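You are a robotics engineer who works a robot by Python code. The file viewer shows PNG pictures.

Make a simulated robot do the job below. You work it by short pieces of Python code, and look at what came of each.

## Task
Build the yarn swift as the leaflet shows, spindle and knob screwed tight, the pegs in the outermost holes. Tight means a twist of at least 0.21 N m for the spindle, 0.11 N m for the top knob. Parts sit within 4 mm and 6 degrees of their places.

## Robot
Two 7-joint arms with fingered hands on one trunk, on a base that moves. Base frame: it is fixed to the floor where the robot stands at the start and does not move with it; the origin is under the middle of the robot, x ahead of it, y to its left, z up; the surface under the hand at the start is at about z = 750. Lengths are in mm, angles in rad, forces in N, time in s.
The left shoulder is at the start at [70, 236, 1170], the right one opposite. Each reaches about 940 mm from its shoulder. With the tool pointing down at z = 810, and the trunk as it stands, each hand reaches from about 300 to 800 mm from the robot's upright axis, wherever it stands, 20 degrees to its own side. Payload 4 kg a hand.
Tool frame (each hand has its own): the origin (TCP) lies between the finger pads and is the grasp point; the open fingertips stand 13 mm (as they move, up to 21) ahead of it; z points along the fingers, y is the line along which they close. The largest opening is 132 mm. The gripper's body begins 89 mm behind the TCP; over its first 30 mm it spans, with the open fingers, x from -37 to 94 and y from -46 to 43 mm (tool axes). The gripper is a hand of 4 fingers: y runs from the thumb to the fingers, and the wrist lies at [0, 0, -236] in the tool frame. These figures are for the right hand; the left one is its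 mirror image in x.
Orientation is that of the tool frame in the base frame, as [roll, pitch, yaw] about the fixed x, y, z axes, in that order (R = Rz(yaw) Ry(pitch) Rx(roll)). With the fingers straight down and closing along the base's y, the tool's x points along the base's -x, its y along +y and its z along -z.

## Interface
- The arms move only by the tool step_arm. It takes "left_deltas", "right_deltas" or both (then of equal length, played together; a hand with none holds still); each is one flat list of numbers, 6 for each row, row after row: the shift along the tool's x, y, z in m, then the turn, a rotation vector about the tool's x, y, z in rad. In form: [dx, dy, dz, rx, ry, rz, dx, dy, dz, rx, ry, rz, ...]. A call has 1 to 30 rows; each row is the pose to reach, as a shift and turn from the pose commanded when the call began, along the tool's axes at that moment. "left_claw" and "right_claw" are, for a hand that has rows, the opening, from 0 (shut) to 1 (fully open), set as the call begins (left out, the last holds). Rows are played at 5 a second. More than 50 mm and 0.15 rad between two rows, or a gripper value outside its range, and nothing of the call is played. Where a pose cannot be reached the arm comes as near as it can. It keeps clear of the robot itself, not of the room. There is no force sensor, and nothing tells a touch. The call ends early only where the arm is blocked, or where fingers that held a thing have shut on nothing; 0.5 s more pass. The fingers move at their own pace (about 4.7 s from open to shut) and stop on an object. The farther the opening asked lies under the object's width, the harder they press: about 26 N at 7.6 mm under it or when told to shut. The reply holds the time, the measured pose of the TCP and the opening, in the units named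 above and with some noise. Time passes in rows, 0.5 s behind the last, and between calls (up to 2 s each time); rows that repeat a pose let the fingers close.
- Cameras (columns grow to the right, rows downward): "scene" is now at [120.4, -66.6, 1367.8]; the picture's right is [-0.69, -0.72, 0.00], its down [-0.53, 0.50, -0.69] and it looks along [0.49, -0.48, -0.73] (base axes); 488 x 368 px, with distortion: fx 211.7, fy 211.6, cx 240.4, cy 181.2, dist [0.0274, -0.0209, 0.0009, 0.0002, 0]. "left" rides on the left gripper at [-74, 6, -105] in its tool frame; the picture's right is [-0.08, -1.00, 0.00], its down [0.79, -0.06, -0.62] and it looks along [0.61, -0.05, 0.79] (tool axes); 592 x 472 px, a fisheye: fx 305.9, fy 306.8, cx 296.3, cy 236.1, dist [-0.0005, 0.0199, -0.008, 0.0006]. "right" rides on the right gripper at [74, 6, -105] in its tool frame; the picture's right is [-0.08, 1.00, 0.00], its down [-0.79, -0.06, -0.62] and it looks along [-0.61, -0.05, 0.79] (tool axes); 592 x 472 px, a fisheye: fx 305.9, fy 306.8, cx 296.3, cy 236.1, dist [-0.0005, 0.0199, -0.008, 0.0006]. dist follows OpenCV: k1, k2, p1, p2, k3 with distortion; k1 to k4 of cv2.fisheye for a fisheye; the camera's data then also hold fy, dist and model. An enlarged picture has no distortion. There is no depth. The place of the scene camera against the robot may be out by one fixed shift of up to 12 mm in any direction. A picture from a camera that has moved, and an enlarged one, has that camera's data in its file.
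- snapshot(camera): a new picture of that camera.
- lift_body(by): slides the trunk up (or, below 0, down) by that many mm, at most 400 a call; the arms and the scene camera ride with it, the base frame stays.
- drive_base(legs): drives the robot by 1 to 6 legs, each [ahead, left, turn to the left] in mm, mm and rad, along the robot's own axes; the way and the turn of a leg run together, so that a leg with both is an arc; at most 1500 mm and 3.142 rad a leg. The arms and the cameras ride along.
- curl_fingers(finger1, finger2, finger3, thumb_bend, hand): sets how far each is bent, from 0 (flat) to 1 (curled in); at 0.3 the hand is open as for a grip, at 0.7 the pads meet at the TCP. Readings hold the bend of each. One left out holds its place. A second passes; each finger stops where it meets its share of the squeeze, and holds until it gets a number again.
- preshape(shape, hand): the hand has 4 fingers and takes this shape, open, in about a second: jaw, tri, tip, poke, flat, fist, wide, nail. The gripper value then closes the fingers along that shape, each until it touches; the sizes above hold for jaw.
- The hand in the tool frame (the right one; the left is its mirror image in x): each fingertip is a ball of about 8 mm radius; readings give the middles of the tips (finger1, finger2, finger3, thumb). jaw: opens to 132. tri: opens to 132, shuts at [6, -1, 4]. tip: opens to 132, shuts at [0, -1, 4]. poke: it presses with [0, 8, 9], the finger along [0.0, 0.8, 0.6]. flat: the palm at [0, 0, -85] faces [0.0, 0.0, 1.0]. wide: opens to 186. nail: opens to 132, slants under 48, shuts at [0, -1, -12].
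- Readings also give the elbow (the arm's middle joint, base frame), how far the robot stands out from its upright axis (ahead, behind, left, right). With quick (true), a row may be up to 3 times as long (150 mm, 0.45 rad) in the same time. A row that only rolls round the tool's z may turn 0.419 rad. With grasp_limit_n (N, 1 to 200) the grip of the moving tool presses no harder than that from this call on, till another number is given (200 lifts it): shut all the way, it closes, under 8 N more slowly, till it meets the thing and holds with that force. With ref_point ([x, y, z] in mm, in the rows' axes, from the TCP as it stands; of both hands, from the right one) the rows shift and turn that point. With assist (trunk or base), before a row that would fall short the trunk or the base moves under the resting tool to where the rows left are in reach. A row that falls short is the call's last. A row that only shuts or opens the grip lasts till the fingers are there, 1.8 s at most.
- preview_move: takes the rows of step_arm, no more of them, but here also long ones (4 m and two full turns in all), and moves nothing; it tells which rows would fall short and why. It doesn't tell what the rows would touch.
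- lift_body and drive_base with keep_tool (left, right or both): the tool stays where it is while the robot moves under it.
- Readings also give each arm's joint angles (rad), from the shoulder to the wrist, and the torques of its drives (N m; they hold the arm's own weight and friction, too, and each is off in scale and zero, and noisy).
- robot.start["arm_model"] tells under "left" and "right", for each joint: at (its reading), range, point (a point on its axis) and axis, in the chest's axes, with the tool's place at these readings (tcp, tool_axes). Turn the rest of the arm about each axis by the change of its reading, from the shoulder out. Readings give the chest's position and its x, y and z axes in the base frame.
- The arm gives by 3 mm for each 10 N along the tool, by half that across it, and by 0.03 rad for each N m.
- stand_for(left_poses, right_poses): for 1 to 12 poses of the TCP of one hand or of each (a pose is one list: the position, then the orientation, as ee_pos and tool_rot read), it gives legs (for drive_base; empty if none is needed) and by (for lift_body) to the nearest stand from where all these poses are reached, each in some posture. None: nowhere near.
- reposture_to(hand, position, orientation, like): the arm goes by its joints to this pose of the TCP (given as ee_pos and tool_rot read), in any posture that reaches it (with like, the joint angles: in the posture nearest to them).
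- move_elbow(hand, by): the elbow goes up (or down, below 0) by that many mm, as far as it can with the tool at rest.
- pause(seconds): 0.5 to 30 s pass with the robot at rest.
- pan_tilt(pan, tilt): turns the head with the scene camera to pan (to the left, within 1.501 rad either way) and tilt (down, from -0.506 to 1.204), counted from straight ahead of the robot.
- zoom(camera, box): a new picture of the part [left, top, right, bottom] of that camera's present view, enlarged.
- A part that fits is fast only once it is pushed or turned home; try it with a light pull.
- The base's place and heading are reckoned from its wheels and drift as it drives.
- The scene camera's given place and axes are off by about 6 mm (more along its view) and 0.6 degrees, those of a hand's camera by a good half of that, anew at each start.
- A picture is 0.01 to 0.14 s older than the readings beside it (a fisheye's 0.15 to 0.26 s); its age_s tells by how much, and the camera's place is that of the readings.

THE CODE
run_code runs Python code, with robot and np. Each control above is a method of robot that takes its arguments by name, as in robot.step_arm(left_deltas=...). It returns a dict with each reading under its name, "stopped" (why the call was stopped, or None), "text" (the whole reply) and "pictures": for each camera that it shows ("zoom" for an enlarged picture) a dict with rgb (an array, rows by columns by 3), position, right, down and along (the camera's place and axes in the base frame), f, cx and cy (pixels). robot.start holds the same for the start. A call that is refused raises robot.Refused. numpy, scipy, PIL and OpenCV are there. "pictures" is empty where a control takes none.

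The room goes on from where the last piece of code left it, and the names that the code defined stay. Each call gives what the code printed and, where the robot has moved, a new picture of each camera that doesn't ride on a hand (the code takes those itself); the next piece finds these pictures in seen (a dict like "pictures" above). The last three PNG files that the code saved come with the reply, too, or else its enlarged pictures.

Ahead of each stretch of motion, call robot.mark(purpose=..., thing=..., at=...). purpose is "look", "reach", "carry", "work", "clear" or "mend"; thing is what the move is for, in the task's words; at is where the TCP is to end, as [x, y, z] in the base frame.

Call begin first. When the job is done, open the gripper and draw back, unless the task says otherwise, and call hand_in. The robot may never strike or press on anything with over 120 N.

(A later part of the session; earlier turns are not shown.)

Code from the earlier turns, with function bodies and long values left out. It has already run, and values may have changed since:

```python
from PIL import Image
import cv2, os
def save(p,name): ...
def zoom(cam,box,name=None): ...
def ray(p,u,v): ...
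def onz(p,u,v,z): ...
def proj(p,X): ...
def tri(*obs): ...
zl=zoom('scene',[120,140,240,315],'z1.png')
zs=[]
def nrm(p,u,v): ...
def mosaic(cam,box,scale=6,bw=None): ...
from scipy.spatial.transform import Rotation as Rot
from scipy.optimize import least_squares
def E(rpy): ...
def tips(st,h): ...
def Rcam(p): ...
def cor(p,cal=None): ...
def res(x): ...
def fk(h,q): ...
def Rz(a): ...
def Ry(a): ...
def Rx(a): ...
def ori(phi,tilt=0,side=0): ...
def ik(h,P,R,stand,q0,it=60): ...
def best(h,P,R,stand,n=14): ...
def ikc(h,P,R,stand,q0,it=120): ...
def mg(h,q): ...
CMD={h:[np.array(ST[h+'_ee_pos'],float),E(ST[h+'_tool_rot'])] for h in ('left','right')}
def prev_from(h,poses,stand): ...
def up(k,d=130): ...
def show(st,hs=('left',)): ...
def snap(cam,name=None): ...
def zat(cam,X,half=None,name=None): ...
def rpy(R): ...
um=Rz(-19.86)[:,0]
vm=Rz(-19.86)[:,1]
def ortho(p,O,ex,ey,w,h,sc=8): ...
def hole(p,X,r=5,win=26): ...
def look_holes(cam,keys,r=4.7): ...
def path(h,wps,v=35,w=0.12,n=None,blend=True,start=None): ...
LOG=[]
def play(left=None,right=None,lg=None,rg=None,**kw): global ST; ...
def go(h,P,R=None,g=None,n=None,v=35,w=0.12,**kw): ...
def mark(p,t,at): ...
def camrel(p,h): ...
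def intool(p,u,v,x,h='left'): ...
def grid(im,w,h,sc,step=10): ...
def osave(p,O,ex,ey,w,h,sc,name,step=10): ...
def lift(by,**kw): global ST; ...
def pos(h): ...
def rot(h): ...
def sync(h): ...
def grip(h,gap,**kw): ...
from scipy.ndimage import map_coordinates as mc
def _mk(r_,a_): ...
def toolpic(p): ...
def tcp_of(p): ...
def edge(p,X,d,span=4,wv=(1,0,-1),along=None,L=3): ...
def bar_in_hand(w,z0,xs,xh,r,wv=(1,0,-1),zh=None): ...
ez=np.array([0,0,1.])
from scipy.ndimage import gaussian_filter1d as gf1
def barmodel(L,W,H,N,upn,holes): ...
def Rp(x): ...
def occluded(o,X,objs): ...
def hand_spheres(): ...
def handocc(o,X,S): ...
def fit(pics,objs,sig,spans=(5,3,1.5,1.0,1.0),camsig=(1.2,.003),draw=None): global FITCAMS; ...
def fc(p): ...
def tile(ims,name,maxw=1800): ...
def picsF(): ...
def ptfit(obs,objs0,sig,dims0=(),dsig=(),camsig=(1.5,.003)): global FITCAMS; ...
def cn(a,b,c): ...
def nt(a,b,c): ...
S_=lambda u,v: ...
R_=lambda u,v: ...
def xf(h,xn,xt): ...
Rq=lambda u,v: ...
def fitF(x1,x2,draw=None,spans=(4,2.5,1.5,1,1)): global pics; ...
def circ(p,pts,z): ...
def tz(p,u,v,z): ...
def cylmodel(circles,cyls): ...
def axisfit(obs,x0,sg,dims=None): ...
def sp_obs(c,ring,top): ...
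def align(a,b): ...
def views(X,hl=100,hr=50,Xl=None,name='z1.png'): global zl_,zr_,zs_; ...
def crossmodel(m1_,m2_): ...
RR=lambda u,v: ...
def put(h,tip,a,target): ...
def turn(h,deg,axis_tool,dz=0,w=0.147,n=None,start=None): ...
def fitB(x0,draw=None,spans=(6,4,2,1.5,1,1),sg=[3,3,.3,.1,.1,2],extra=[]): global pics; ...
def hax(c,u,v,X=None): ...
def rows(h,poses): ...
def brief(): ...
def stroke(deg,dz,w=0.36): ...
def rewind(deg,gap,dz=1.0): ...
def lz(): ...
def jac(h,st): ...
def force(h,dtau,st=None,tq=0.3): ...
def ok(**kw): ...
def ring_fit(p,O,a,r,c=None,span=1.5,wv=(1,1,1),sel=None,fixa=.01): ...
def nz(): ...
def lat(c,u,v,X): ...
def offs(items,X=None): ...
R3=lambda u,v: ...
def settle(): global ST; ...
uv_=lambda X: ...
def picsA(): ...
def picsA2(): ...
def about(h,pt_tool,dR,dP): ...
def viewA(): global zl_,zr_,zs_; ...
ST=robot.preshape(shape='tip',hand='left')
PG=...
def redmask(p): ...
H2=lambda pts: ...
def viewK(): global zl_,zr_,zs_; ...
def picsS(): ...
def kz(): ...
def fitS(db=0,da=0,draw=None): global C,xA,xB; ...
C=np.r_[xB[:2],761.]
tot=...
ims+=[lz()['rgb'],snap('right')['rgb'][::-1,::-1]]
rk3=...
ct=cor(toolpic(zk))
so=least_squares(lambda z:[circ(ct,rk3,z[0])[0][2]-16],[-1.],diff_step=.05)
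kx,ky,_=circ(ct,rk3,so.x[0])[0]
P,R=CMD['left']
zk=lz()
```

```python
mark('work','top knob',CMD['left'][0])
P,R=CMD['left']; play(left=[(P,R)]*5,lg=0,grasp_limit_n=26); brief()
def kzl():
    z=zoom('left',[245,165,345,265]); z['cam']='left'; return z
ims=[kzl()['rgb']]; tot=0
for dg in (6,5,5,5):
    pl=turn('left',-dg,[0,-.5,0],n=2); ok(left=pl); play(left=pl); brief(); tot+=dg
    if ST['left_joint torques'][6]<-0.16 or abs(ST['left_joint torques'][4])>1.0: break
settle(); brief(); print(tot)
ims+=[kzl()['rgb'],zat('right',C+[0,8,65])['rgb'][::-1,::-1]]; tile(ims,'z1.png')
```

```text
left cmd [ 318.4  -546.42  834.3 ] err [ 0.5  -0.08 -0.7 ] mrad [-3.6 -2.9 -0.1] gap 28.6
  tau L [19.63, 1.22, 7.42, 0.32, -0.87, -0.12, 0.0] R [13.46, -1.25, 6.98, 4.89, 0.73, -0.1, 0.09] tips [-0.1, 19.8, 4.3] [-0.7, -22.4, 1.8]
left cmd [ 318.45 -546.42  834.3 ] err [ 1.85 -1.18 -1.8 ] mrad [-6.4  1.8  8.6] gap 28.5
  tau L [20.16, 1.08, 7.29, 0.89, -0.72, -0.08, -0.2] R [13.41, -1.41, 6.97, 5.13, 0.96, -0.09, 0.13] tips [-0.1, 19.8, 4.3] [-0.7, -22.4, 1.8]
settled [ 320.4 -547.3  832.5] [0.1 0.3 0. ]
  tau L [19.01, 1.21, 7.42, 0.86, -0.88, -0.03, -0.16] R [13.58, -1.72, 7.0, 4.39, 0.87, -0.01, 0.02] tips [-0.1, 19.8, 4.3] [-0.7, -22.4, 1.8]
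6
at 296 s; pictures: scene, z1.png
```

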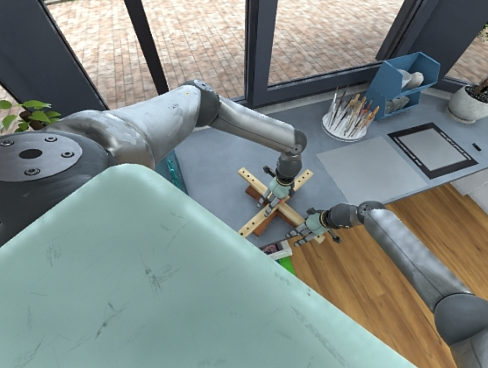

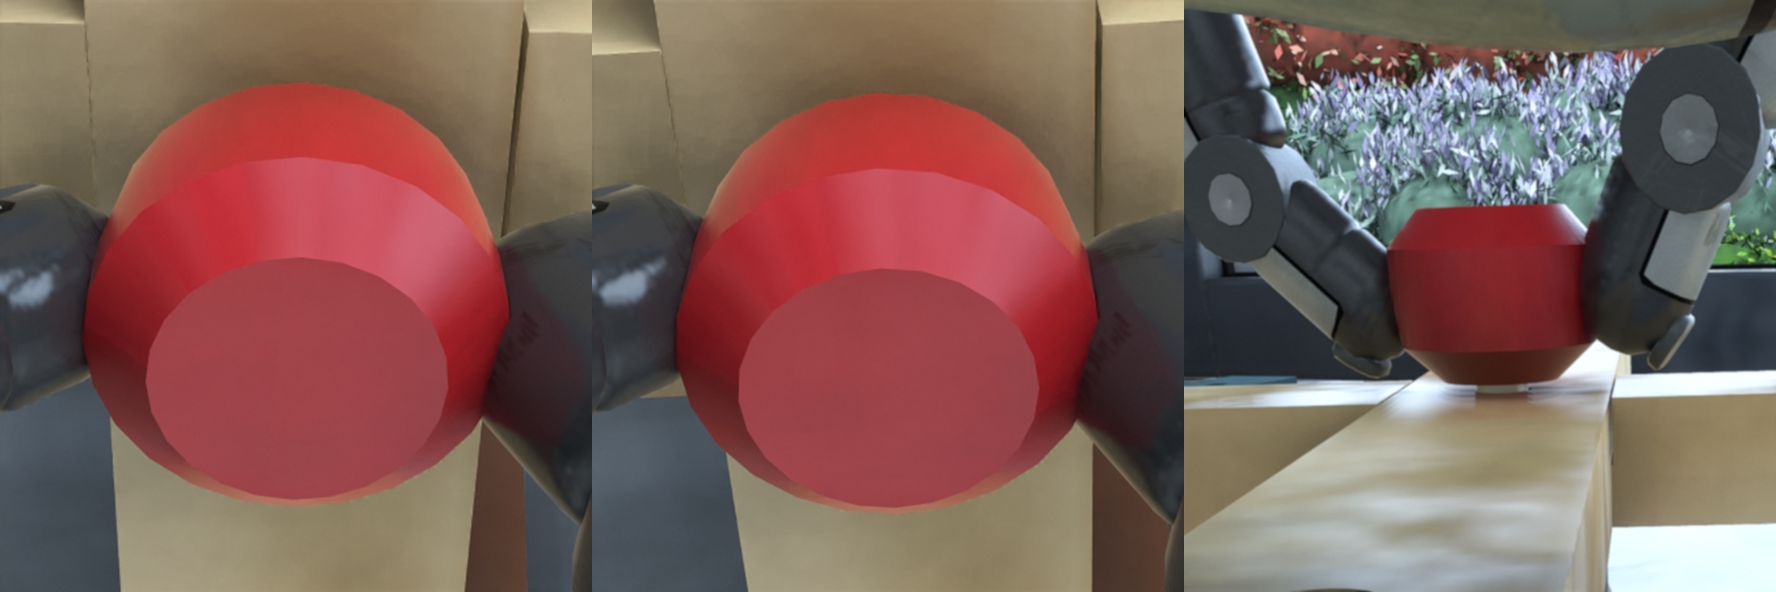

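```python
P,R=CMD['left']; Rg=ori(-20); C=np.array([318.,-546.,761.])
for n,a_ in (('F',-79),('W',191),('E',11),('N',101)):
    Hh=C+202*Rz(a_)[:,0]; seq=[(P+[0,0,60],R),(np.r_[PG[0][:2],900],Rg),(np.r_[PG[0][:2],824],Rg),(np.r_[PG[0][:2],860],Rg),(np.r_[Hh[:2],900],Rg),(np.r_[Hh[:2],858],Rg)]
    print(n,robot.preview_move(left_deltas=rows('left',seq))['text'].split('\n')[0])
pl=[(P,R)]*2+path('left',[(P+[0,0,45],R),(np.r_[PG[0][:2]-[25,25],902],Rg),(np.r_[PG[0][:2],895],Rg)],v=36)
Pr,Rr0=CMD['right']; A0=10.; e2=Rz(A0)[:,0]; e1=Rz(A0)[:,1]
pr=[(Pr,Rr0)]*3+path('right',[(Pr-30*e2+[0,0,85],Rr0),(np.r_[(C-330*e2)[:2],860],ori(A0,32))],v=30)
ok(left=pl,right=pr); mark('reach','first peg',np.r_[PG[0][:2],824])
play(left=pl,right=pr,lg=42,rg=132,grasp_limit_n=200); settle(); show(ST,('left','right'))
xB=np.r_[C[:2],749.6,0,0,11.]; xA=np.r_[C[:2],798.3,0,0,3.]; fitS()
zp=zat('left',PG[0]-[0,0,40],half=70); tile([zp['rgb'],snap('right')['rgb'][::-1,::-1],zat('scene',C+[0,0,50],half=60)['rgb']],'z1.png')
```

```text
F left hand would fall short: row 5, 6 (row 5: joint 3 at its end (1 is at the shoulder); short by 22.0 mm and 0.0 rad; the last pose is in reach with the trunk moved by -50.0 mm; with assist the robot looks for a place from which the rows are in reach)
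W left hand would fall short: row 5, 6 (row 5: the arm would meet the other arm; short by 83.0 mm and 0.0 rad; the last pose is in reach with the trunk moved by -300.0 mm; with assist the robot looks for a place from which the rows are in reach)
E every row is in reach
N every row is in reach
left cmd [ 594.8 -262.   895. ] err [-0.4 -0.1  2. ] mrad [-3.1 -1.   5.5] gap 40.9
right cmd [  -6.99 -603.3   860.  ] err [-2.01 -2.   -1.1 ] mrad [-3.4  1.9 -0.8] gap 132.0
settled [ 594.2 -262.1  897.1] [-0.2  0.   0.1]
t 302.7 stopped None chest [65.1, -73.9, 1410.7]
left [594.2, -262.1, 897.1] [-3.141, 0.004, 2.798] gap 40.9 
 q [1.134, 1.574, -1.887, 1.976, -0.859, -0.269, -1.806] 
 tau [5.84, 6.09, 6.26, 0.4, -0.08, -0.21, 0.09] 
 tips [[-23.5, 102.0, -12.7], [0.2, 29.0, 4.5], [23.4, 101.8, -12.2], [-0.2, -30.5, 3.7]] elbow [663.1, -54.9, 1388.6]
right [-8.8, -605.2, 858.9] [-3.138, 0.556, -2.966] gap 132.0 
 q [0.763, 0.771, -1.171, 1.374, -1.018, 0.023, -1.206] 
 tau [11.04, 6.2, 8.39, 4.43, 0.4, 0.37, -0.11] 
 tips [[22.5, 102.8, -12.3], [0.2, 73.8, 4.6], [-23.1, 98.8, -9.4], [-0.5, -75.6, 3.9]] elbow [-325.1, -424.0, 1223.4]
scene [-0.23  0.01 -2.9 ] [1.09 0.52 0.42]
right [-0.22 -0.34  0.56] [1.59 0.43 0.18]
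sd of last-first [0.11 0.09 0.1  0.06 0.06 0.04]
[ 319.37 -547.92  749.53    0.02   -0.01    8.49] [ 319.05 -548.37  798.28    0.29    0.11    1.65]
at 303 s; pictures: scene, z1.png
```

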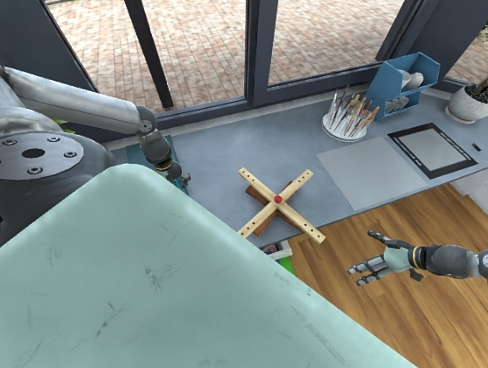

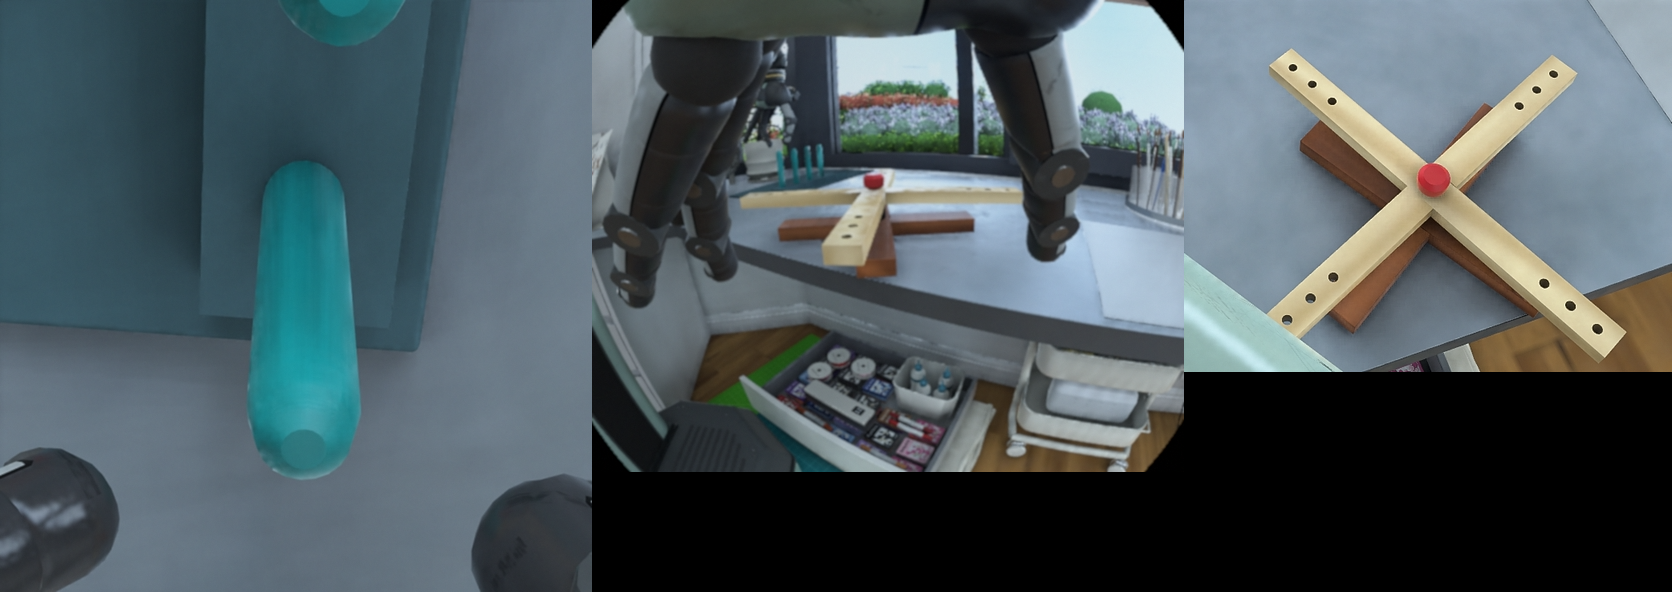

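```python
def teal(p):
    im=p['rgb'].astype(np.float32); return np.clip((im[...,1]-im[...,0])/(im[...,1]+25),-.2,1)*255+0.6*(im[...,1]-im[...,2])+0.8*np.clip(im[...,1]-im[...,0],0,200)
def pegfit(pcs,O,a,r=7.0,sg=(4,4,3,.06,.06),srange=(4,80),spans=(6,3,1.5),extra=[],draw=None):
    "O: centre of the peg's shoulder; pcs: (pic,camera)"
    S=hand_spheres(); O0=np.array(O,float); a0=np.array(a,float)
    for span in spans:
        ob=[];dots=[]
        for p,c in pcs:
            g=teal(p); Hh,Ww=g.shape; dd=[]
            for s_ in np.linspace(*srange,20):
                X=O+s_*a; n=np.cross(X-c['position'],a); n/=np.linalg.norm(n); pair=[]
                for sgn in (-1,1):
                    t=r+np.linspace(-span,span,61); Q=X+sgn*t[:,None]*n; uv=proj(c,Q)
                    if uv.min()<2 or uv[:,0].max()>Ww-3 or uv[:,1].max()>Hh-3: continue
                    pr=mc(g,[uv[:,1],uv[:,0]],order=1); d_=-gf1(pr,2,order=1); k=d_.argmax()
                    if 3<k<57 and pr[:k].max()>110 and pr[:k].max()-pr[k:].min()>50: pair.append((uv[k],t[k]))
                if len(pair)==2 and abs(pair[0][1]+pair[1][1]-2*r)<1.3:
                    for q,_ in pair: ob.append((c,*q,'sil',0,r,.6 if p['cam']!='scene' else 1.2)); dd.append(q)
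            dots.append(dd)
        import io,contextlib
        with contextlib.redirect_stdout(io.StringIO()) if span!=spans[-1] else contextlib.nullcontext():
            O,a=axisfit(ob+extra,np.r_[O0,a0[0]/abs(a0[2]),a0[1]/abs(a0[2]),np.sign(a0[2])],np.array(sg))
    print([len(d) for d in dots])
    if draw:
        ims=[]
        for (p,c),dd in zip(pcs,dots):
            im=p['rgb'].copy()
            for q in dd: cv2.circle(im,(int(round(q[0])),int(round(q[1]))),1,(255,0,0),-1)
            for q in proj(c,[O,O-14*a,O+96*a]): cv2.circle(im,(int(round(q[0])),int(round(q[1]))),2,(255,0,255),-1)
            ims.append(im[::-1,::-1] if p['cam']=='right' else im)
        tile(ims,draw)
    return O,a
cp=cor(zp); print(onz(cp,303,449,870),onz(cp,303,160,773.8)-7*um,tcp_of(zp)[0])
zq=zat('right',PG[0]-[0,0,45])
O,a=pegfit([(zp,cp)],np.r_[PG[0][:2],773.8],ez,sg=(2,2,1,.02,.02),extra=[(cp,303,449,'pt',96.2,0,.3),(cp,303,160,'circ',0,7,.3)],draw='z1.png')
```

```text
[ 593.84 -262.54  870.  ] [ 595.76 -262.74  773.8 ] [ 595.3  -262.2   897.22]
O [ 595.73 -262.77  773.86] axis [-0.019, 0.002, 1.0] rms 0.39
[0]
at 303 s; pictures: z1.png
```

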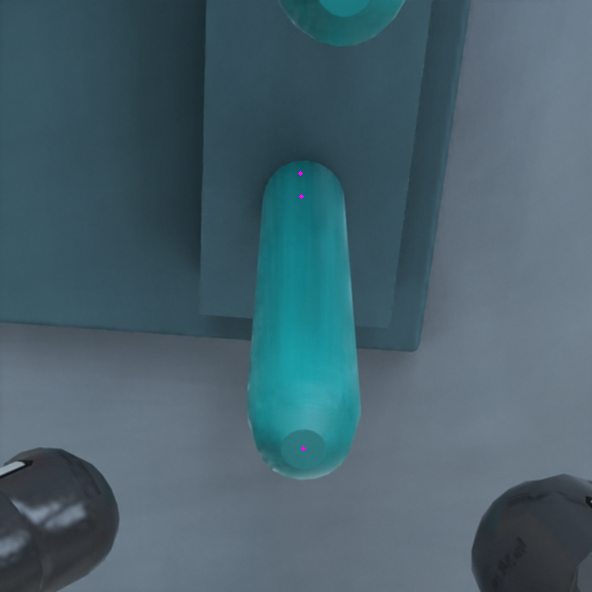

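```python
O,a=pegfit([(zp,cp)],np.r_[PG[0][:2],773.8],ez,r=8,sg=(2,2,1,.01,.02),extra=[(cp,303,449,'pt',97.5,0,.3),(cp,303,160,'circ',0,8,.3)])
d=np.r_[(O+47*a)[:2],824.5]-tcp_of(zp)[0]
lift(-60)
go('left',CMD['left'][0]+d+[0,0,60],n=3,g=27); settle(); show(ST)
def pz():
    z=zoom('left',[185,115,405,385]); z['cam']='left'; z['st']=ST; return z
zp=pz(); ct=cor(toolpic(zp))
Ot,at=pegfit([(zp,ct)],np.array([0,0,50.7]),np.array([0,0,-1.]),r=8,sg=(2,2,1,.02,.03),draw='z1.png')
Image.open('z1.png').resize((1184,1184),Image.BICUBIC).save('z1.png')
```

```text
O [ 594.66 -262.94  773.89] axis [-0.0, 0.001, 1.0] rms 0.21
[40]
left moved [  1.1  -1.3 -61.2] None
right moved [  0.6   0.3 -59.5] None
left cmd [ 594.14 -262.69  822.28] err [-0.74  2.89  1.22] mrad [-1.9 -3.6  5.5] gap 25.2
settled [ 593.4 -260.   823.6] [ 0.  -0.2  0.1]
t 305.5 stopped None chest [65.9, -73.2, 1350.1]
left [593.4, -260.0, 823.6] [-3.141, 0.004, 2.798] gap 26.9 
 q [1.14, 1.548, -1.932, 1.95, -0.819, -0.272, -1.81] 
 tau [5.79, 6.89, 6.1, 0.1, -0.03, -0.16, 0.05] 
 tips [[-22.4, 101.1, -9.8], [-0.3, 21.2, 4.3], [23.0, 100.1, -9.9], [0.2, -22.6, 2.4]] elbow [663.7, -61.9, 1326.6]
O [ 0.86 -0.15 50.7 ] axis [-0.002, -0.002, -1.0] rms 0.16
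[40]
at 305 s; pictures: scene, z1.png
```

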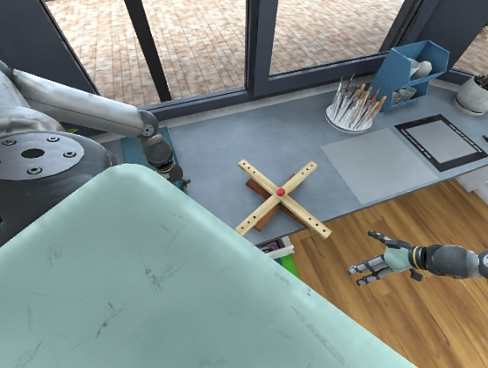

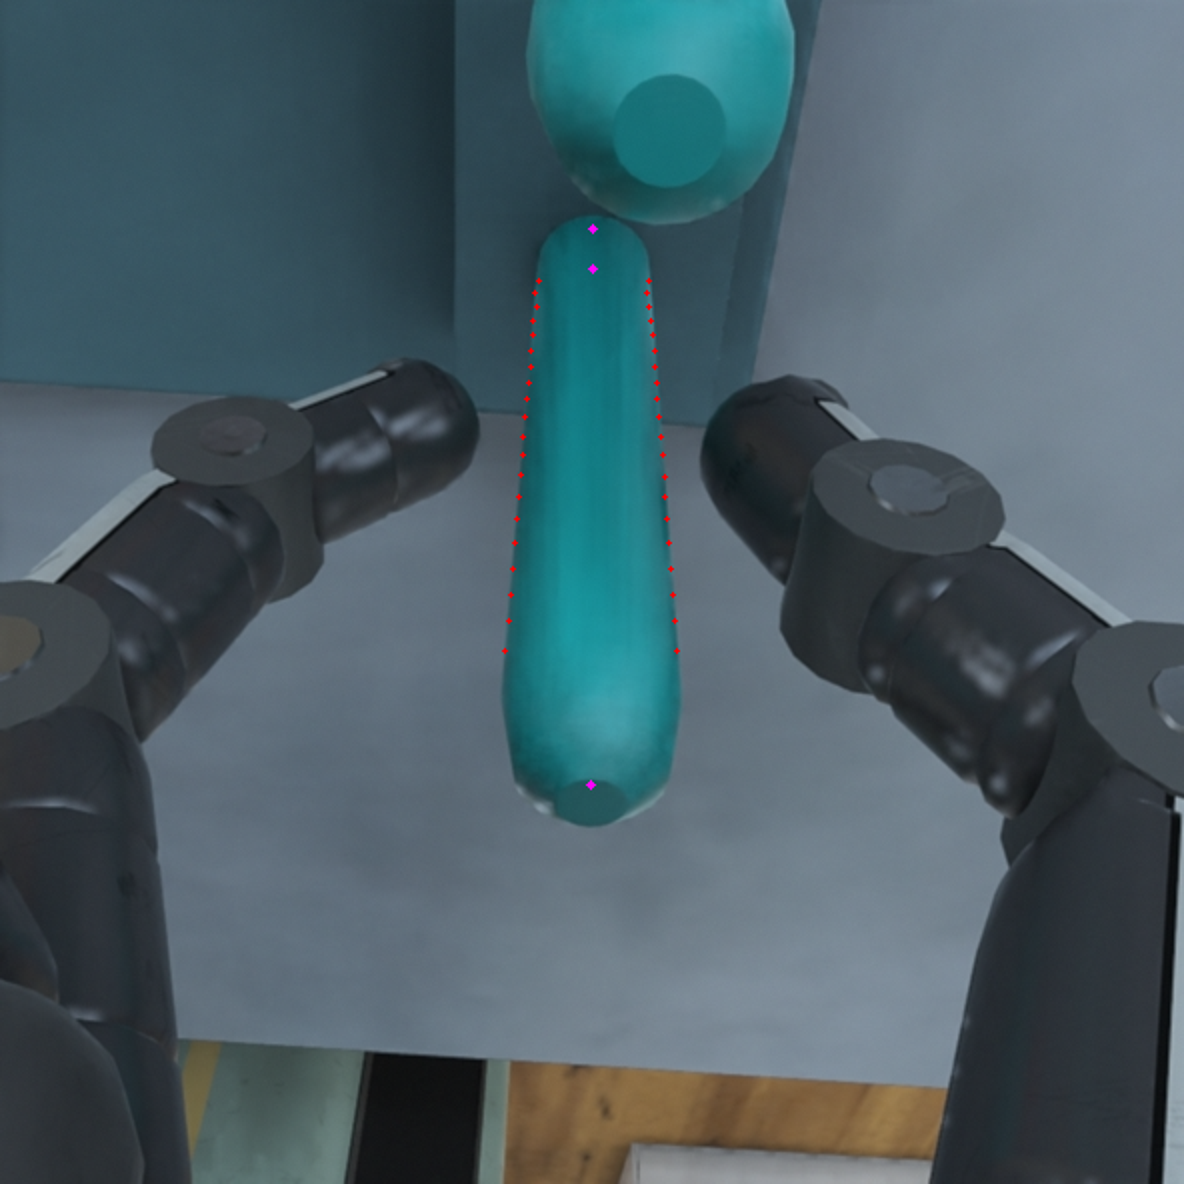

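```python
def inhand(O,a,draw=None):
    zp=pz(); ct=cor(toolpic(zp))
    return pegfit([(zp,ct)],O,a,r=8,sg=(5,5,.5,.15,.15),spans=(8,4,1.5),draw=draw)
P,R=CMD['left']; P=P+R@[.6,0,0]
play(left=[(P,R)]*4,lg=0,grasp_limit_n=10); brief(); print(ST['left_finger_gap'])
inhand(Ot,at)
HF=C+202*Rz(xA[5]-90)[:,0]
mark('carry','first peg',np.r_[HF[:2],867])
pl=path('left',[(P+[0,0,34],R)],v=11); play(left=pl+[pl[-1]]); brief()
Ot,at=inhand(Ot,at,'z1.png'); zq=zat('right',pos('left')-[0,0,20]); tile([np.array(Image.open('z1.png')),zq['rgb'][::-1,::-1]],'z1.png')
```

```text
left cmd [ 593.58 -262.48  822.28] err [-0.28  1.18  0.22] mrad [-1.9 -3.6  5.5] gap 12.7
  tau L [5.97, 6.46, 6.16, 0.28, -0.01, -0.16, 0.06] R [11.14, 5.53, 8.08, 3.91, 0.41, 0.29, -0.03] tips [0.3, 13.9, 4.8] [0.3, -14.1, 2.7]
12.7
O [-0.29 -0.47 50.7 ] axis [-0.006, 0.022, -1.0] rms 0.37
[38]
left cmd [ 593.58 -262.48  856.28] err [0.52 1.48 2.02] mrad [-1.9 -3.6  5.5] gap 12.7
  tau L [5.47, 5.5, 6.73, -0.01, -0.1, -0.09, 0.03] R [11.37, 5.36, 7.9, 3.72, 0.45, 0.26, -0.11] tips [0.3, 13.9, 4.8] [0.3, -14.1, 2.7]
O [ 0.16 -0.52 50.7 ] axis [-0.019, 0.024, -1.0] rms 0.22
[40]
at 309 s; pictures: scene, z1.png
```

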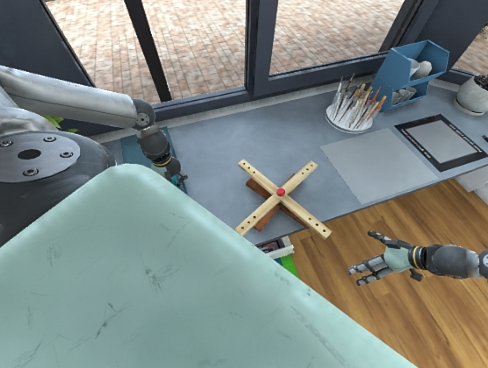

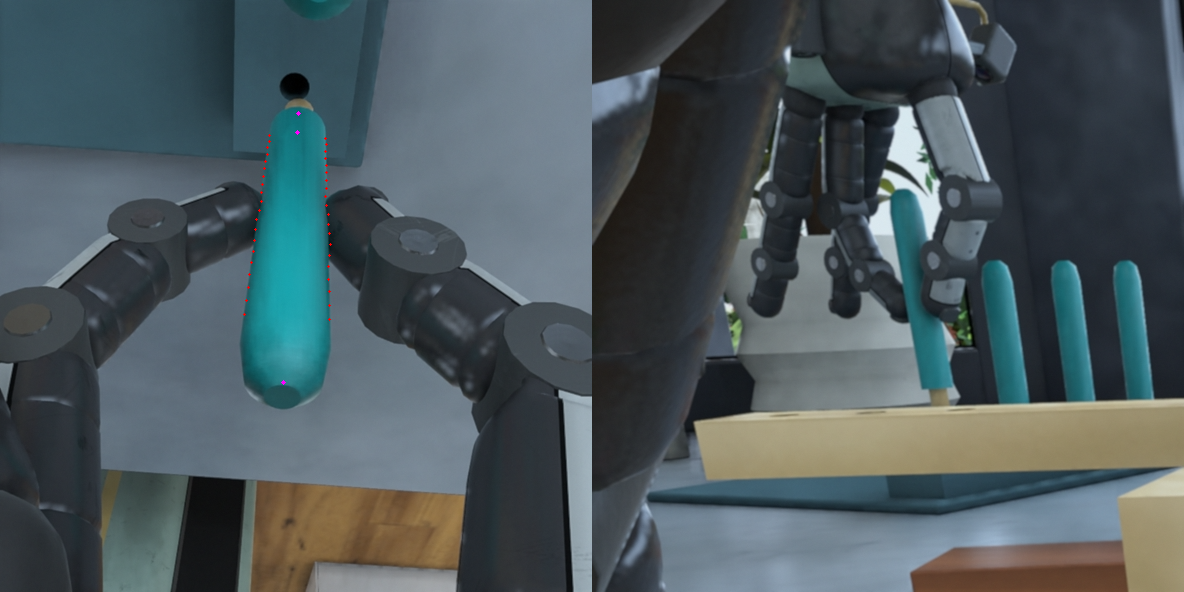

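```python
brief()
print(CMD['left'], HF, xA, xB, Ot, at)
```

```text
  tau L [5.47, 5.5, 6.73, -0.01, -0.1, -0.09, 0.03] R [11.37, 5.36, 7.9, 3.72, 0.45, 0.26, -0.11] tips [0.3, 13.9, 4.8] [0.3, -14.1, 2.7]
[array([ 593.58, -262.48,  856.28]), array([[-0.94,  0.34,  0.  ],
       [ 0.34,  0.94,  0.  ],
       [ 0.  ,  0.  , -1.  ]])] [ 325.18 -749.84  761.  ] [ 319.05 -548.37  798.28    0.29    0.11    1.65] [ 319.37 -547.92  749.53    0.02   -0.01    8.49] [ 0.16 -0.52 50.7 ] [-0.02  0.02 -1.  ]
at 309 s; pictures: none, as the robot has not moved
```

```python
ps=snap('scene'); pl=snap('left'); pr=snap('right')
tile([ps['rgb'],pl['rgb'],pr['rgb'][::-1,::-1]],'z1.png')
show(ST,['left','right'])
```

```text
t 309.1 stopped None chest [65.9, -73.1, 1350.1]
left [594.1, -261.0, 858.3] [-3.141, 0.004, 2.798] gap 12.7 
 q [1.18, 1.613, -1.864, 2.023, -0.93, -0.262, -1.785] 
 tau [5.47, 5.5, 6.73, -0.01, -0.1, -0.09, 0.03] 
 tips [[-22.8, 80.1, 3.4], [0.3, 13.9, 4.8], [23.2, 85.6, 0.5], [0.3, -14.1, 2.7]] elbow [662.1, -47.2, 1335.1]
right [-8.4, -604.9, 799.3] [-3.138, 0.556, -2.966] gap 132.0 
 q [0.759, 0.771, -1.162, 1.374, -1.023, 0.021, -1.21] 
 tau [11.37, 5.36, 7.9, 3.72, 0.45, 0.26, -0.11] 
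 tips [[22.5, 102.8, -12.3], [0.2, 73.8, 4.6], [-23.1, 98.8, -9.4], [-0.5, -75.6, 3.9]] elbow [-324.7, -424.9, 1162.2]
   * left joints allow a turn about the tool's z of [1.222, -4.712]
at 309 s; pictures: z1.png
```

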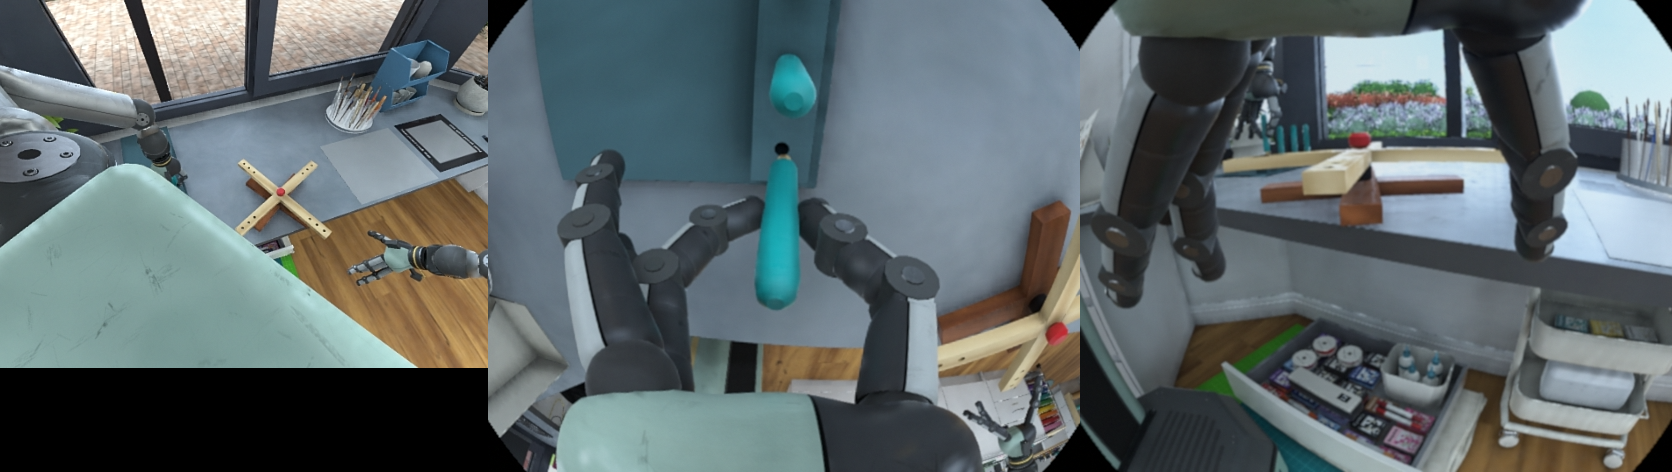

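```python
def holeX(k,r=202):  # k: heading offset of the arm
    a=np.radians(xA[5]+k); return np.array([xA[0]+r*np.cos(a),xA[1]+r*np.sin(a),816.3])
def pegpose(H,h,phi=-20):
    R0=ori(phi); R=align(R0@at,ez)@R0
    return H+[0,0,h]-R@Ot,R
H1=holeX(-90); P,R=pegpose(H1,23); print(H1,P)
P0=CMD['left'][0]
pth=path('left',[(P0-vm*15+[0,0,45],CMD['left'][1]),(P0*0.75+P*0.25+[0,0,48],R),(P+[8,15,20],R),(P,R)],v=38)
ok(left=pth)
mark('carry','first peg',P)
play(left=pth); settle()
zl=pz(); zs=zat('scene',H1+[0,0,25]); zr=zat('right',H1+[0,0,25])
tile([zl['rgb'],zs['rgb'],zr['rgb'][::-1,::-1]],'z1.png'); brief()
```

```text
[ 324.86 -750.29  816.3 ] [ 323.85 -750.68  889.99]
Traceback (most recent call last):
  File "code118", line 9, in <module>
    ok(left=pth)
    ~~^^^^^^^^^^
  File "code62", line 5, in ok
    if 'every row is in reach' not in t: raise RuntimeError(t)
                                         ^^^^^^^^^^^^^^^^^^^^^
RuntimeError: left hand would fall short: row 17, 18 (row 17: joint 3 at its end (1 is at the shoulder); short by 7.0 mm and 0.0 rad; another posture of the arm reaches the last pose; with assist the robot looks for a place from which the rows are in reach)
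left fingertips at the last pose, as now bent (base frame): [[373.0, -684.0, 890.0], [329.0, -738.0, 886.0], [332.0, -663.0, 891.0], [320.0, -764.0, 887.0]]
at 309 s; pictures: scene
```

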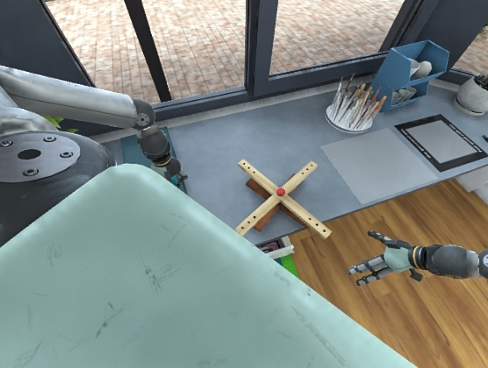

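```python
def prev(h,pth):
    t=robot.preview_move(**{h+'_deltas':rows(h,pth[:30])})['text']; return t.split('\n')[0][:260]
for k in (-90,180):
  H=holeX(k)
  for phi in (0,-20,-40,-60,-80,-100):
    P,R=pegpose(H,23,phi)
    pth=path('left',[(P0-vm*15+[0,0,45],CMD['left'][1]),(P0*0.75+P*0.25+[0,0,48],CMD['left'][1]),(P+[8,15,10],R),(P,R),(P-[0,0,25],R)],v=38)
    print(k,phi,len(pth),prev('left',pth))
print([ (j['range']) for j in robot.start['arm_model']['left']['joints']] if 'joints' in robot.start['arm_model']['left'] else robot.start['arm_model']['left'])
```

```text
-90 0 19 left hand would fall short: row 17, 18, 19 (row 17: joint 3 at its end (1 is at the shoulder); short by 7.0 mm and 0.0 rad; another posture of the arm reaches the last pose; with assist the robot looks for a place from which the rows are in reach)
-90 -20 19 left hand would fall short: row 17, 18, 19 (row 17: joint 3 at its end (1 is at the shoulder); short by 5.0 mm and 0.0 rad; another posture of the arm reaches the last pose; with assist the robot looks for a place from which the rows are in reach)
-90 -40 19 left hand would fall short: row 18, 19 (row 18: joint 3 at its end (1 is at the shoulder); short by 21.0 mm and 0.0 rad; another posture of the arm reaches the last pose; with assist the robot looks for a place from which the rows are in reach)
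-90 -60 19 left hand would fall short: row 18, 19 (row 18: joint 3 at its end (1 is at the shoulder); short by 17.0 mm and 0.0 rad; another posture of the arm reaches the last pose; with assist the robot looks for a place from which the rows are in reach)
-90 -80 19 left hand would fall short: row 18, 19 (row 18: joint 3 at its end (1 is at the shoulder); short by 11.0 mm and 0.0 rad; another posture of the arm reaches the last pose; with assist the robot looks for a place from which the rows are in reach)
-90 -100 20 left hand would fall short: row 19, 20 (row 19: joint 3 at its end (1 is at the shoulder); short by 7.0 mm and 0.0 rad; another posture of the arm reaches the last pose; with assist the robot looks for a place from which the rows are in reach)
180 0 19 every row is in reach
180 -20 19 every row is in reach
180 -40 19 every row is in reach
180 -60 19 every row is in reach
180 -80 19 every row is in reach
180 -100 20 every row is in reach
{'at': [2.39756, 0.01553, -1.98374, 1.56765, -1.17653, 0.82624, -1.59698], 'range': [[-1.15192, 2.96706], [-0.40143, 2.56563], [-2.56563, 2.56563], [0.03491, 2.51327], [-1.46608, 1.46608], [-2.00713, 2.00713], [-3.00197, 3.00197]], 'point': [[66.8, 164.5, 0.2], [66.8, 237.7, 0.0], [137.1, 239.5, 76.9], [310.9, 214.8, 248.1], [418.3, -41.3, 199.4], [476.2, -39.9, 146.5], [476.4, -40.1, 91.5]], 'axis': [[0.0, -1.0, 0.0019], [-0.7376, 0.0013, 0.6752], [-0.6751, -0.0169, -0.7375], [0.6714, 0.4001, -0.6238], [-0.6741, -0.0198, -0.7383], [-0.0262, 0.9997, -0.0029], [-0.0044, 0.0028, 1.0]], 'slides': [False, False, False, False, False, False, False], 'tcp': [477.2, -40.6, -89.9], 'tool_axes': [[-1.0, 0.0, -0.0044], [0.0, 1.0, -0.0028], [0.0044, -0.0028, -1.0]]}
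at 309 s; pictures: scene
```

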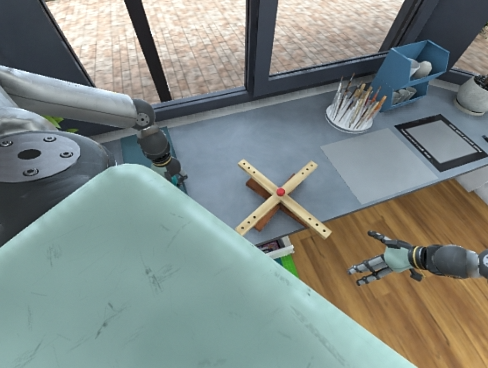

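```python
H1=holeX(-90); P,R=pegpose(H1,25); Ph=P+[0,0,70]
pth=path('left',[(P0-vm*15+[0,0,50],CMD['left'][1]),(P0*0.7+P*0.3+[0,0,80],R),(Ph,R)],v=38)
ok(left=pth+[(Ph-[0,0,15],R),(Ph-[0,0,30],R)])
mark('carry','first peg',P)
play(left=pth); show(ST)
lift(-70,keep_tool='right'); settle()
zl=pz(); zs=zat('scene',H1+[0,0,25]); zr=zat('right',H1+[0,0,25])
tile([zl['rgb'],zs['rgb'],zr['rgb'][::-1,::-1]],'z1.png'); brief()
```

```text
Traceback (most recent call last):
  File "code120", line 3, in <module>
    ok(left=pth+[(Ph-[0,0,15],R),(Ph-[0,0,30],R)])
    ~~^^^^^^^^^^^^^^^^^^^^^^^^^^^^^^^^^^^^^^^^^^^^
  File "code62", line 5, in ok
    if 'every row is in reach' not in t: raise RuntimeError(t)
                                         ^^^^^^^^^^^^^^^^^^^^^
RuntimeError: left hand would fall short: row 18, 19, 20 (row 18: joint 3 at its end (1 is at the shoulder); short by 3.0 mm and 0.0 rad; another posture of the arm reaches the last pose; with assist the robot looks for a place from which the rows are in reach)
left fingertips at the last pose, as now bent (base frame): [[373.0, -684.0, 932.0], [329.0, -738.0, 928.0], [332.0, -663.0, 933.0], [320.0, -764.0, 929.0]]
at 309 s; pictures: scene
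```

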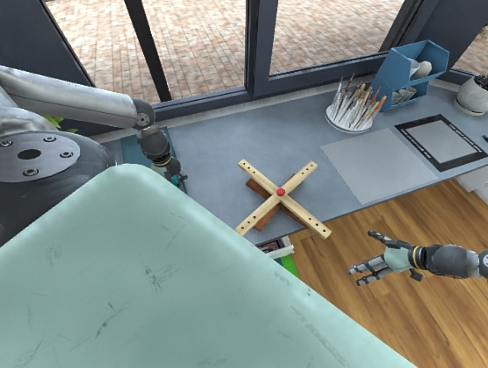

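```python
AM=robot.start['arm_model']['left']
print([k for k in ST if 'chest' in k]); print({k:ST[k] for k in ST if 'chest' in k})
def fkL(q):
    T=np.eye(4); el=None
    for i in range(7):
        p=np.array(AM['point'][i]); a=np.array(AM['axis'][i]); Rr=Rot.from_rotvec(a*(q[i]-AM['at'][i])).as_matrix()
        M=np.eye(4); M[:3,:3]=Rr; M[:3,3]=p-Rr@p; T=T@M
        if i==3: el=T[:3,:3]@p+T[:3,3]
    return T[:3,:3]@np.array(AM['tcp'])+T[:3,3],T[:3,:3]@np.array(AM['tool_axes']).T,el
print(fkL(ST['left_joint angles']))
```

```text
['chest position', 'chest axes']
{'chest position': [65.9, -73.1, 1350.1], 'chest axes': [[0.1892, -0.9819, 0.0032], [0.9819, 0.1892, 0.0049], [-0.0054, 0.0022, 1.0]]}
(array([ 282.4 ,  481.37, -495.54]), array([[-0.51, -0.86,  0.  ],
       [-0.86,  0.51, -0.01],
       [ 0.  , -0.01, -1.  ]]), array([ 77.58, 586.02, -14.81]))
at 309 s; pictures: none, as the robot has not moved
```

```python
CA=np.array(ST['chest axes']).T; CP=np.array(ST['chest position'])
lo,hi=np.array(AM['range']).T
def fkW(q,dz=0):
    p,R,e=fkL(q); return CP+[0,0,dz]+CA@p,CA@R,CP+[0,0,dz]+CA@e
print(fkW(ST['left_joint angles']))
def ik3(P,R,j3,q0,dz=0):
    def rs(q):
        p,Rr,e=fkW(q,dz); return np.r_[(p-P)/100,Rot.from_matrix(Rr@R.T).as_rotvec(),(q[2]-j3)]
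    so=least_squares(rs,np.clip(q0,lo+1e-3,hi-1e-3),bounds=(lo,hi)); return so.x,np.abs(so.fun).max(),fkW(so.x,dz)[2]
q0=np.array(ST['left_joint angles'])
for dz in (0,-70):
  for nm,(P_,R_) in dict(now=CMD['left'],F=pegpose(holeX(-90),0),W=pegpose(holeX(180),0),E=pegpose(holeX(0),0),N=pegpose(holeX(90),0)).items():
    for j3 in (-2.4,-1.86,-1.5,-1.1):
        q,e,el=ik3(P_,R_,j3,q0,dz); print(dz,nm,q.round(2),round(e,3),el.round())
```

```text
(array([ 594.66, -260.4 ,  857.82]), array([[-0.94,  0.34,  0.  ],
       [ 0.34,  0.94, -0.01],
       [-0.  , -0.01, -1.  ]]), array([ 656.07,  -38.44, 1338.4 ]))
0 now [ 1.74  1.61 -2.4   2.01 -0.96 -0.27 -1.79] 0.0 [ 656.  -39. 1331.]
0 now [ 1.18  1.6  -1.86  2.01 -0.94 -0.26 -1.78] 0.0 [ 657.  -43. 1337.]
0 now [ 0.81  1.6  -1.5   2.02 -0.93 -0.26 -1.78] 0.0 [ 657.  -45. 1339.]
0 now [ 0.4   1.6  -1.1   2.02 -0.91 -0.25 -1.77] 0.0 [ 658.  -48. 1342.]
0 F [ 1.36 -0.14 -2.41  0.3  -0.94  0.61 -1.33] 0.108 [ 307. -430. 1259.]
0 F [ 1.31 -0.1  -1.87  0.22 -1.13  0.16 -1.7 ] 0.153 [ 312. -429. 1257.]
0 F [ 1.28 -0.09 -1.5   0.16 -1.16 -0.16 -1.92] 0.161 [ 314. -429. 1257.]
0 F [ 1.25 -0.09 -1.09  0.08 -1.1  -0.51 -2.18] 0.15 [ 317. -430. 1260.]
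0 W [ 1.7  -0.21 -2.4   1.41 -0.76  0.27 -0.45] 0.0 [ 285. -441. 1373.]
0 W [ 1.37 -0.02 -1.86  1.28 -1.27 -0.1  -0.8 ] 0.0 [ 341. -433. 1275.]
0 W [ 1.16  0.04 -1.52  1.24 -1.47 -0.39 -0.94] 0.027 [ 355. -412. 1215.]
0 W [ 0.92  0.16 -1.2   1.38 -1.47 -0.63 -1.11] 0.177 [ 393. -369. 1153.]
0 E [ 1.68  0.68 -2.4   1.44 -0.85  0.17 -1.32] 0.0 [ 564. -334. 1362.]
0 E [ 1.39  0.8  -1.86  1.37 -1.17 -0.05 -1.53] 0.0 [ 586. -303. 1299.]
0 E [ 1.19  0.82 -1.5   1.32 -1.33 -0.21 -1.64] 0.0 [ 586. -288. 1259.]
0 E [ 0.97  0.8  -1.11  1.29 -1.47 -0.41 -1.73] 0.017 [ 579. -272. 1216.]
0 N [ 1.65  0.53 -2.4   2.24 -0.9  -0.37 -0.57] 0.0 [ 527. -369. 1357.]
0 N [ 1.24  0.75 -1.86  2.21 -1.32 -0.48 -0.67] 0.0 [ 572. -306. 1257.]
0 N [ 0.96  0.83 -1.52  2.2  -1.47 -0.55 -0.78] 0.043 [ 583. -258. 1207.]
0 N [ 0.63  0.92 -1.14  2.23 -1.47 -0.62 -0.99] 0.134 [ 594. -191. 1171.]
-70 now [ 2.09  1.79 -2.4   2.13 -1.35 -0.26 -1.76] 0.0 [ 643.    7. 1235.]
-70 now [ 1.43  1.71 -1.86  2.14 -1.2  -0.2  -1.73] 0.0 [ 650.   -8. 1276.]
-70 now [ 1.02  1.71 -1.5   2.15 -1.13 -0.18 -1.71] 0.0 [ 652.  -16. 1293.]
-70 now [ 0.56  1.72 -1.1   2.15 -1.05 -0.16 -1.69] 0.0 [ 653.  -26. 1312.]
-70 F [ 1.49 -0.14 -2.41  0.35 -1.08  0.69 -1.38] 0.061 [ 308. -439. 1232.]
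-70 F [ 1.43 -0.1  -1.87  0.24 -1.28  0.2  -1.71] 0.106 [ 313. -438. 1226.]
-70 F [ 1.4  -0.09 -1.5   0.16 -1.32 -0.14 -1.88] 0.116 [ 314. -438. 1226.]
-70 F [ 1.37 -0.1  -1.09  0.06 -1.28 -0.51 -2.1 ] 0.11 [ 315. -439. 1231.]
-70 W [ 1.91 -0.2  -2.4   1.55 -0.7   0.37 -0.35] 0.0 [ 284. -429. 1372.]
-70 W [ 1.54  0.01 -1.86  1.43 -1.31  0.02 -0.68] 0.0 [ 350. -440. 1262.]
-70 W [ 1.33  0.11 -1.56  1.44 -1.47 -0.22 -0.79] 0.079 [ 382. -425. 1200.]
-70 W [ 1.09  0.26 -1.27  1.57 -1.47 -0.41 -0.94] 0.26 [ 429. -387. 1133.]
-70 E [ 1.85  0.73 -2.4   1.56 -0.96  0.21 -1.31] 0.0 [ 575. -317. 1336.]
-70 E [ 1.54  0.86 -1.86  1.49 -1.29 -0.01 -1.48] 0.0 [ 597. -294. 1267.]
-70 E [ 1.32  0.87 -1.5   1.44 -1.46 -0.16 -1.55] 0.0 [ 598. -284. 1224.]
-70 E [ 1.06  0.95 -1.14  1.53 -1.47 -0.29 -1.62] 0.113 [ 611. -245. 1185.]
-70 N [ 1.88  0.54 -2.4   2.39 -0.93 -0.24 -0.46] 0.0 [ 525. -359. 1356.]
-70 N [ 1.45  0.76 -1.86  2.37 -1.4  -0.31 -0.51] 0.0 [ 576. -318. 1242.]
-70 N [ 1.18  0.91 -1.54  2.38 -1.47 -0.34 -0.68] 0.103 [ 605. -262. 1193.]
-70 N [ 0.82  1.03 -1.16  2.4  -1.47 -0.41 -0.88] 0.206 [ 620. -195. 1153.]
at 309 s; pictures: none, as the robot has not moved
```

```python
print(ST['text'])
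ps=snap('scene'); c=cor(ps)
for uv in [(258,241),(400,192),(480,163)]: print(onz(c,*uv,749.5))
P_,R_=pegpose(holeX(-90),-3)
def pose6(P,R): return list(map(float,P))+list(map(float,Rot.from_matrix(R).as_euler('xyz')))
print(robot.stand_for(left_poses=[pose6(P_+[0,-25,0],R_)])['text'])
z=zoom('scene',[220,200,420,350]); tile([z['rgb'],snap('right')['rgb'][::-1,::-1]],'z1.png')
```

```text
clock: 309.1
left_ee_pos: [594.1, -261.0, 858.3]
left_tool_rot: [-3.141, 0.004, 2.798]
left_finger_gap: 12.7
left_shape: tip
left_bend: [0.24, 0.67, 0.17, 0.67]
left_fingertips: [[-22.8, 80.1, 3.4], [0.3, 13.9, 4.8], [23.2, 85.6, 0.5], [0.3, -14.1, 2.7]]
left_joint angles: [1.18, 1.613, -1.864, 2.023, -0.93, -0.262, -1.785]
left_joint torques: [5.47, 5.5, 6.73, -0.01, -0.1, -0.09, 0.03]
left_elbow: [662.1, -47.2, 1335.1]
right_ee_pos: [-8.4, -604.9, 799.3]
right_tool_rot: [-3.138, 0.556, -2.966]
right_finger_gap: 132.0
right_shape: tip
right_bend: [0.01, 0.3, 0.03, 0.28]
right_fingertips: [[22.5, 102.8, -12.3], [0.2, 73.8, 4.6], [-23.1, 98.8, -9.4], [-0.5, -75.6, 3.9]]
right_joint angles: [0.759, 0.771, -1.162, 1.374, -1.023, 0.021, -1.21]
right_joint torques: [11.37, 5.36, 7.9, 3.72, 0.45, 0.26, -0.11]
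right_elbow: [-324.7, -424.9, 1162.2]
left joints allow a turn about the tool's z of: [1.222, -4.712]
trunk travel left (down, up): [-829.0, 111.0]
robot x, y, heading: [73.0, -76.2, -1.379]
stands out: [591.0, 289.0, 644.0, 542.0]
chest position: [65.9, -73.1, 1350.1]
chest axes: [[0.1892, -0.9819, 0.0032], [0.9819, 0.1892, 0.0049], [-0.0054, 0.0022, 1.0]]
head pan, tilt: [0.649, 1.0]
[ 256.24 -374.49  749.5 ]
[   9.1  -967.37  749.5 ]
[ -168.48 -1401.43   749.5 ]
legs: [[75.0, -75.0, 0.0], [0.0, 0.0, -0.262]]
by: -100.0
at 309 s; pictures: scene, z1.png
```

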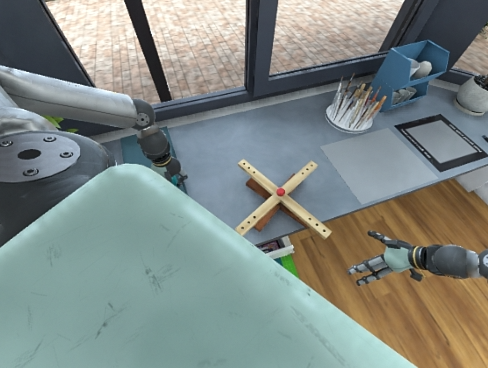

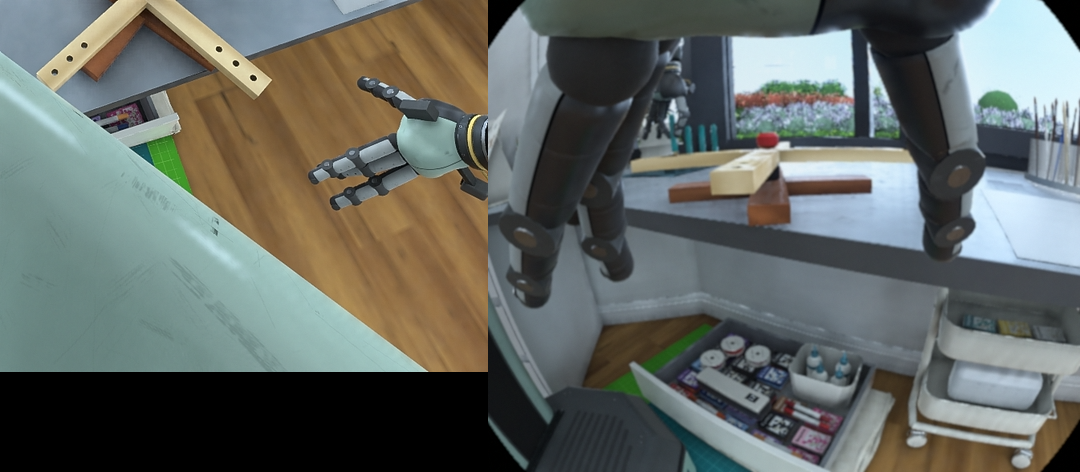

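```python
pr=snap('right'); cr=cor(pr)
def flip(u,v): return 591-(u-488),471-v
for z_ in (100,200,300):
    print(z_,'drawer L',onz(cr,*flip(630,362),z_).round(),'front',onz(cr,*flip(780,462),z_).round(),'R',onz(c,293,247,z_).round(),'base',onz(cr,*flip(630,400),z_).round(),onz(cr,*flip(675,445),z_).round())
B=np.array([73,-76.2,0.])
for dh in (-12,-16,-20):
  def back(P,R): return B+Rz(-dh)@(P-B),Rz(-dh)@R
  for nm,pp in dict(p2=(np.r_[PG[1][:2],823],ori(-20)),p4=(np.r_[PG[3][:2],823],ori(-20)),F=pegpose(holeX(-90),0),W=pegpose(holeX(180),0),E=pegpose(holeX(0),0),N=pegpose(holeX(90),0),Nhi=pegpose(holeX(90),90)).items():
    for j3 in (-2.1,):
        q,e,el=ik3(*back(*pp),j3,q0,0); print(dh,nm,q.round(2),round(e,3))
```

```text
100 drawer L [555.  41. 100.] front [ 264. -546.  100.] R [ 181. -694.  100.] base [387. -52. 100.] [ 267. -261.  100.]
200 drawer L [464. -48. 200.] front [ 212. -556.  200.] R [ 177. -657.  200.] base [ 318. -128.  200.] [ 215. -309.  200.]
300 drawer L [ 373. -136.  300.] front [ 160. -566.  300.] R [ 173. -620.  300.] base [ 250. -205.  300.] [ 162. -357.  300.]
-12 p2 [ 1.21  1.78 -2.1   1.83 -0.7  -0.12 -1.93] 0.0
-12 p4 [ 1.25  1.65 -2.1   1.43 -0.74  0.14 -2.08] 0.0
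-12 F [ 1.38  0.17 -2.1   0.45 -1.16  0.39 -1.49] 0.0
-12 W [ 1.54  0.2  -2.1   1.57 -1.06 -0.01 -0.53] 0.0
-12 E [ 1.53  1.11 -2.1   1.58 -1.04 -0.03 -1.43] 0.0
-12 N [ 1.36  0.95 -2.1   2.34 -1.15 -0.55 -0.59] 0.0
-12 Nhi [ 1.67  0.97 -2.1   2.51 -1.28 -0.24 -0.41] 0.053
-16 p2 [ 1.13  1.85 -2.1   1.84 -0.62 -0.1  -1.93] 0.0
-16 p4 [ 1.18  1.73 -2.1   1.44 -0.67  0.17 -2.06] 0.0
-16 F [ 1.44  0.36 -2.1   0.73 -1.1   0.32 -1.36] 0.0
-16 W [ 1.54  0.3  -2.1   1.63 -1.06 -0.05 -0.5 ] 0.0
-16 E [ 1.53  1.23 -2.1   1.63 -1.04 -0.06 -1.44] 0.0
-16 N [ 1.33  1.05 -2.1   2.38 -1.13 -0.58 -0.59] 0.0
-16 Nhi [ 1.66  1.07 -2.1   2.51 -1.3  -0.21 -0.44] 0.101
-20 p2 [ 1.01  1.9  -2.1   1.84 -0.5  -0.07 -1.91] 0.0
-20 p4 [ 1.06  1.79 -2.1   1.45 -0.56  0.21 -2.02] 0.0
-20 F [ 1.46  0.51 -2.1   0.88 -1.08  0.27 -1.3 ] 0.0
-20 W [ 1.54  0.39 -2.1   1.7  -1.06 -0.08 -0.47] 0.0
-20 E [ 1.53  1.34 -2.1   1.67 -1.03 -0.07 -1.45] 0.0
-20 N [ 1.3   1.14 -2.1   2.41 -1.11 -0.62 -0.6 ] 0.0
-20 Nhi [ 1.65  1.17 -2.1   2.51 -1.31 -0.18 -0.47] 0.141
at 309 s; pictures: none, as the robot has not moved
```

```python
print(robot.start['pictures'].keys(), robot.start['stands out'])
tile([p['rgb'] for p in robot.start['pictures'].values()]+[snap('left')['rgb']],'z1.png')
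print(sorted(set(tuple(s['stands out']) for s in LOG if 'stands out' in s),key=lambda a:a[0])[:3])
print([ (min(s['stands out'][k] for s in LOG if 'stands out' in s)) for k in range(4)])
```

```text
dict_keys(['scene', 'right', 'left']) [584.0, 288.0, 301.0, 597.0]
[(442.0, 289.0, 747.0, 597.0), (443.0, 289.0, 849.0, 597.0), (444.0, 289.0, 848.0, 598.0)]
[442.0, 288.0, 288.0, 357.0]
at 309 s; pictures: z1.png
```

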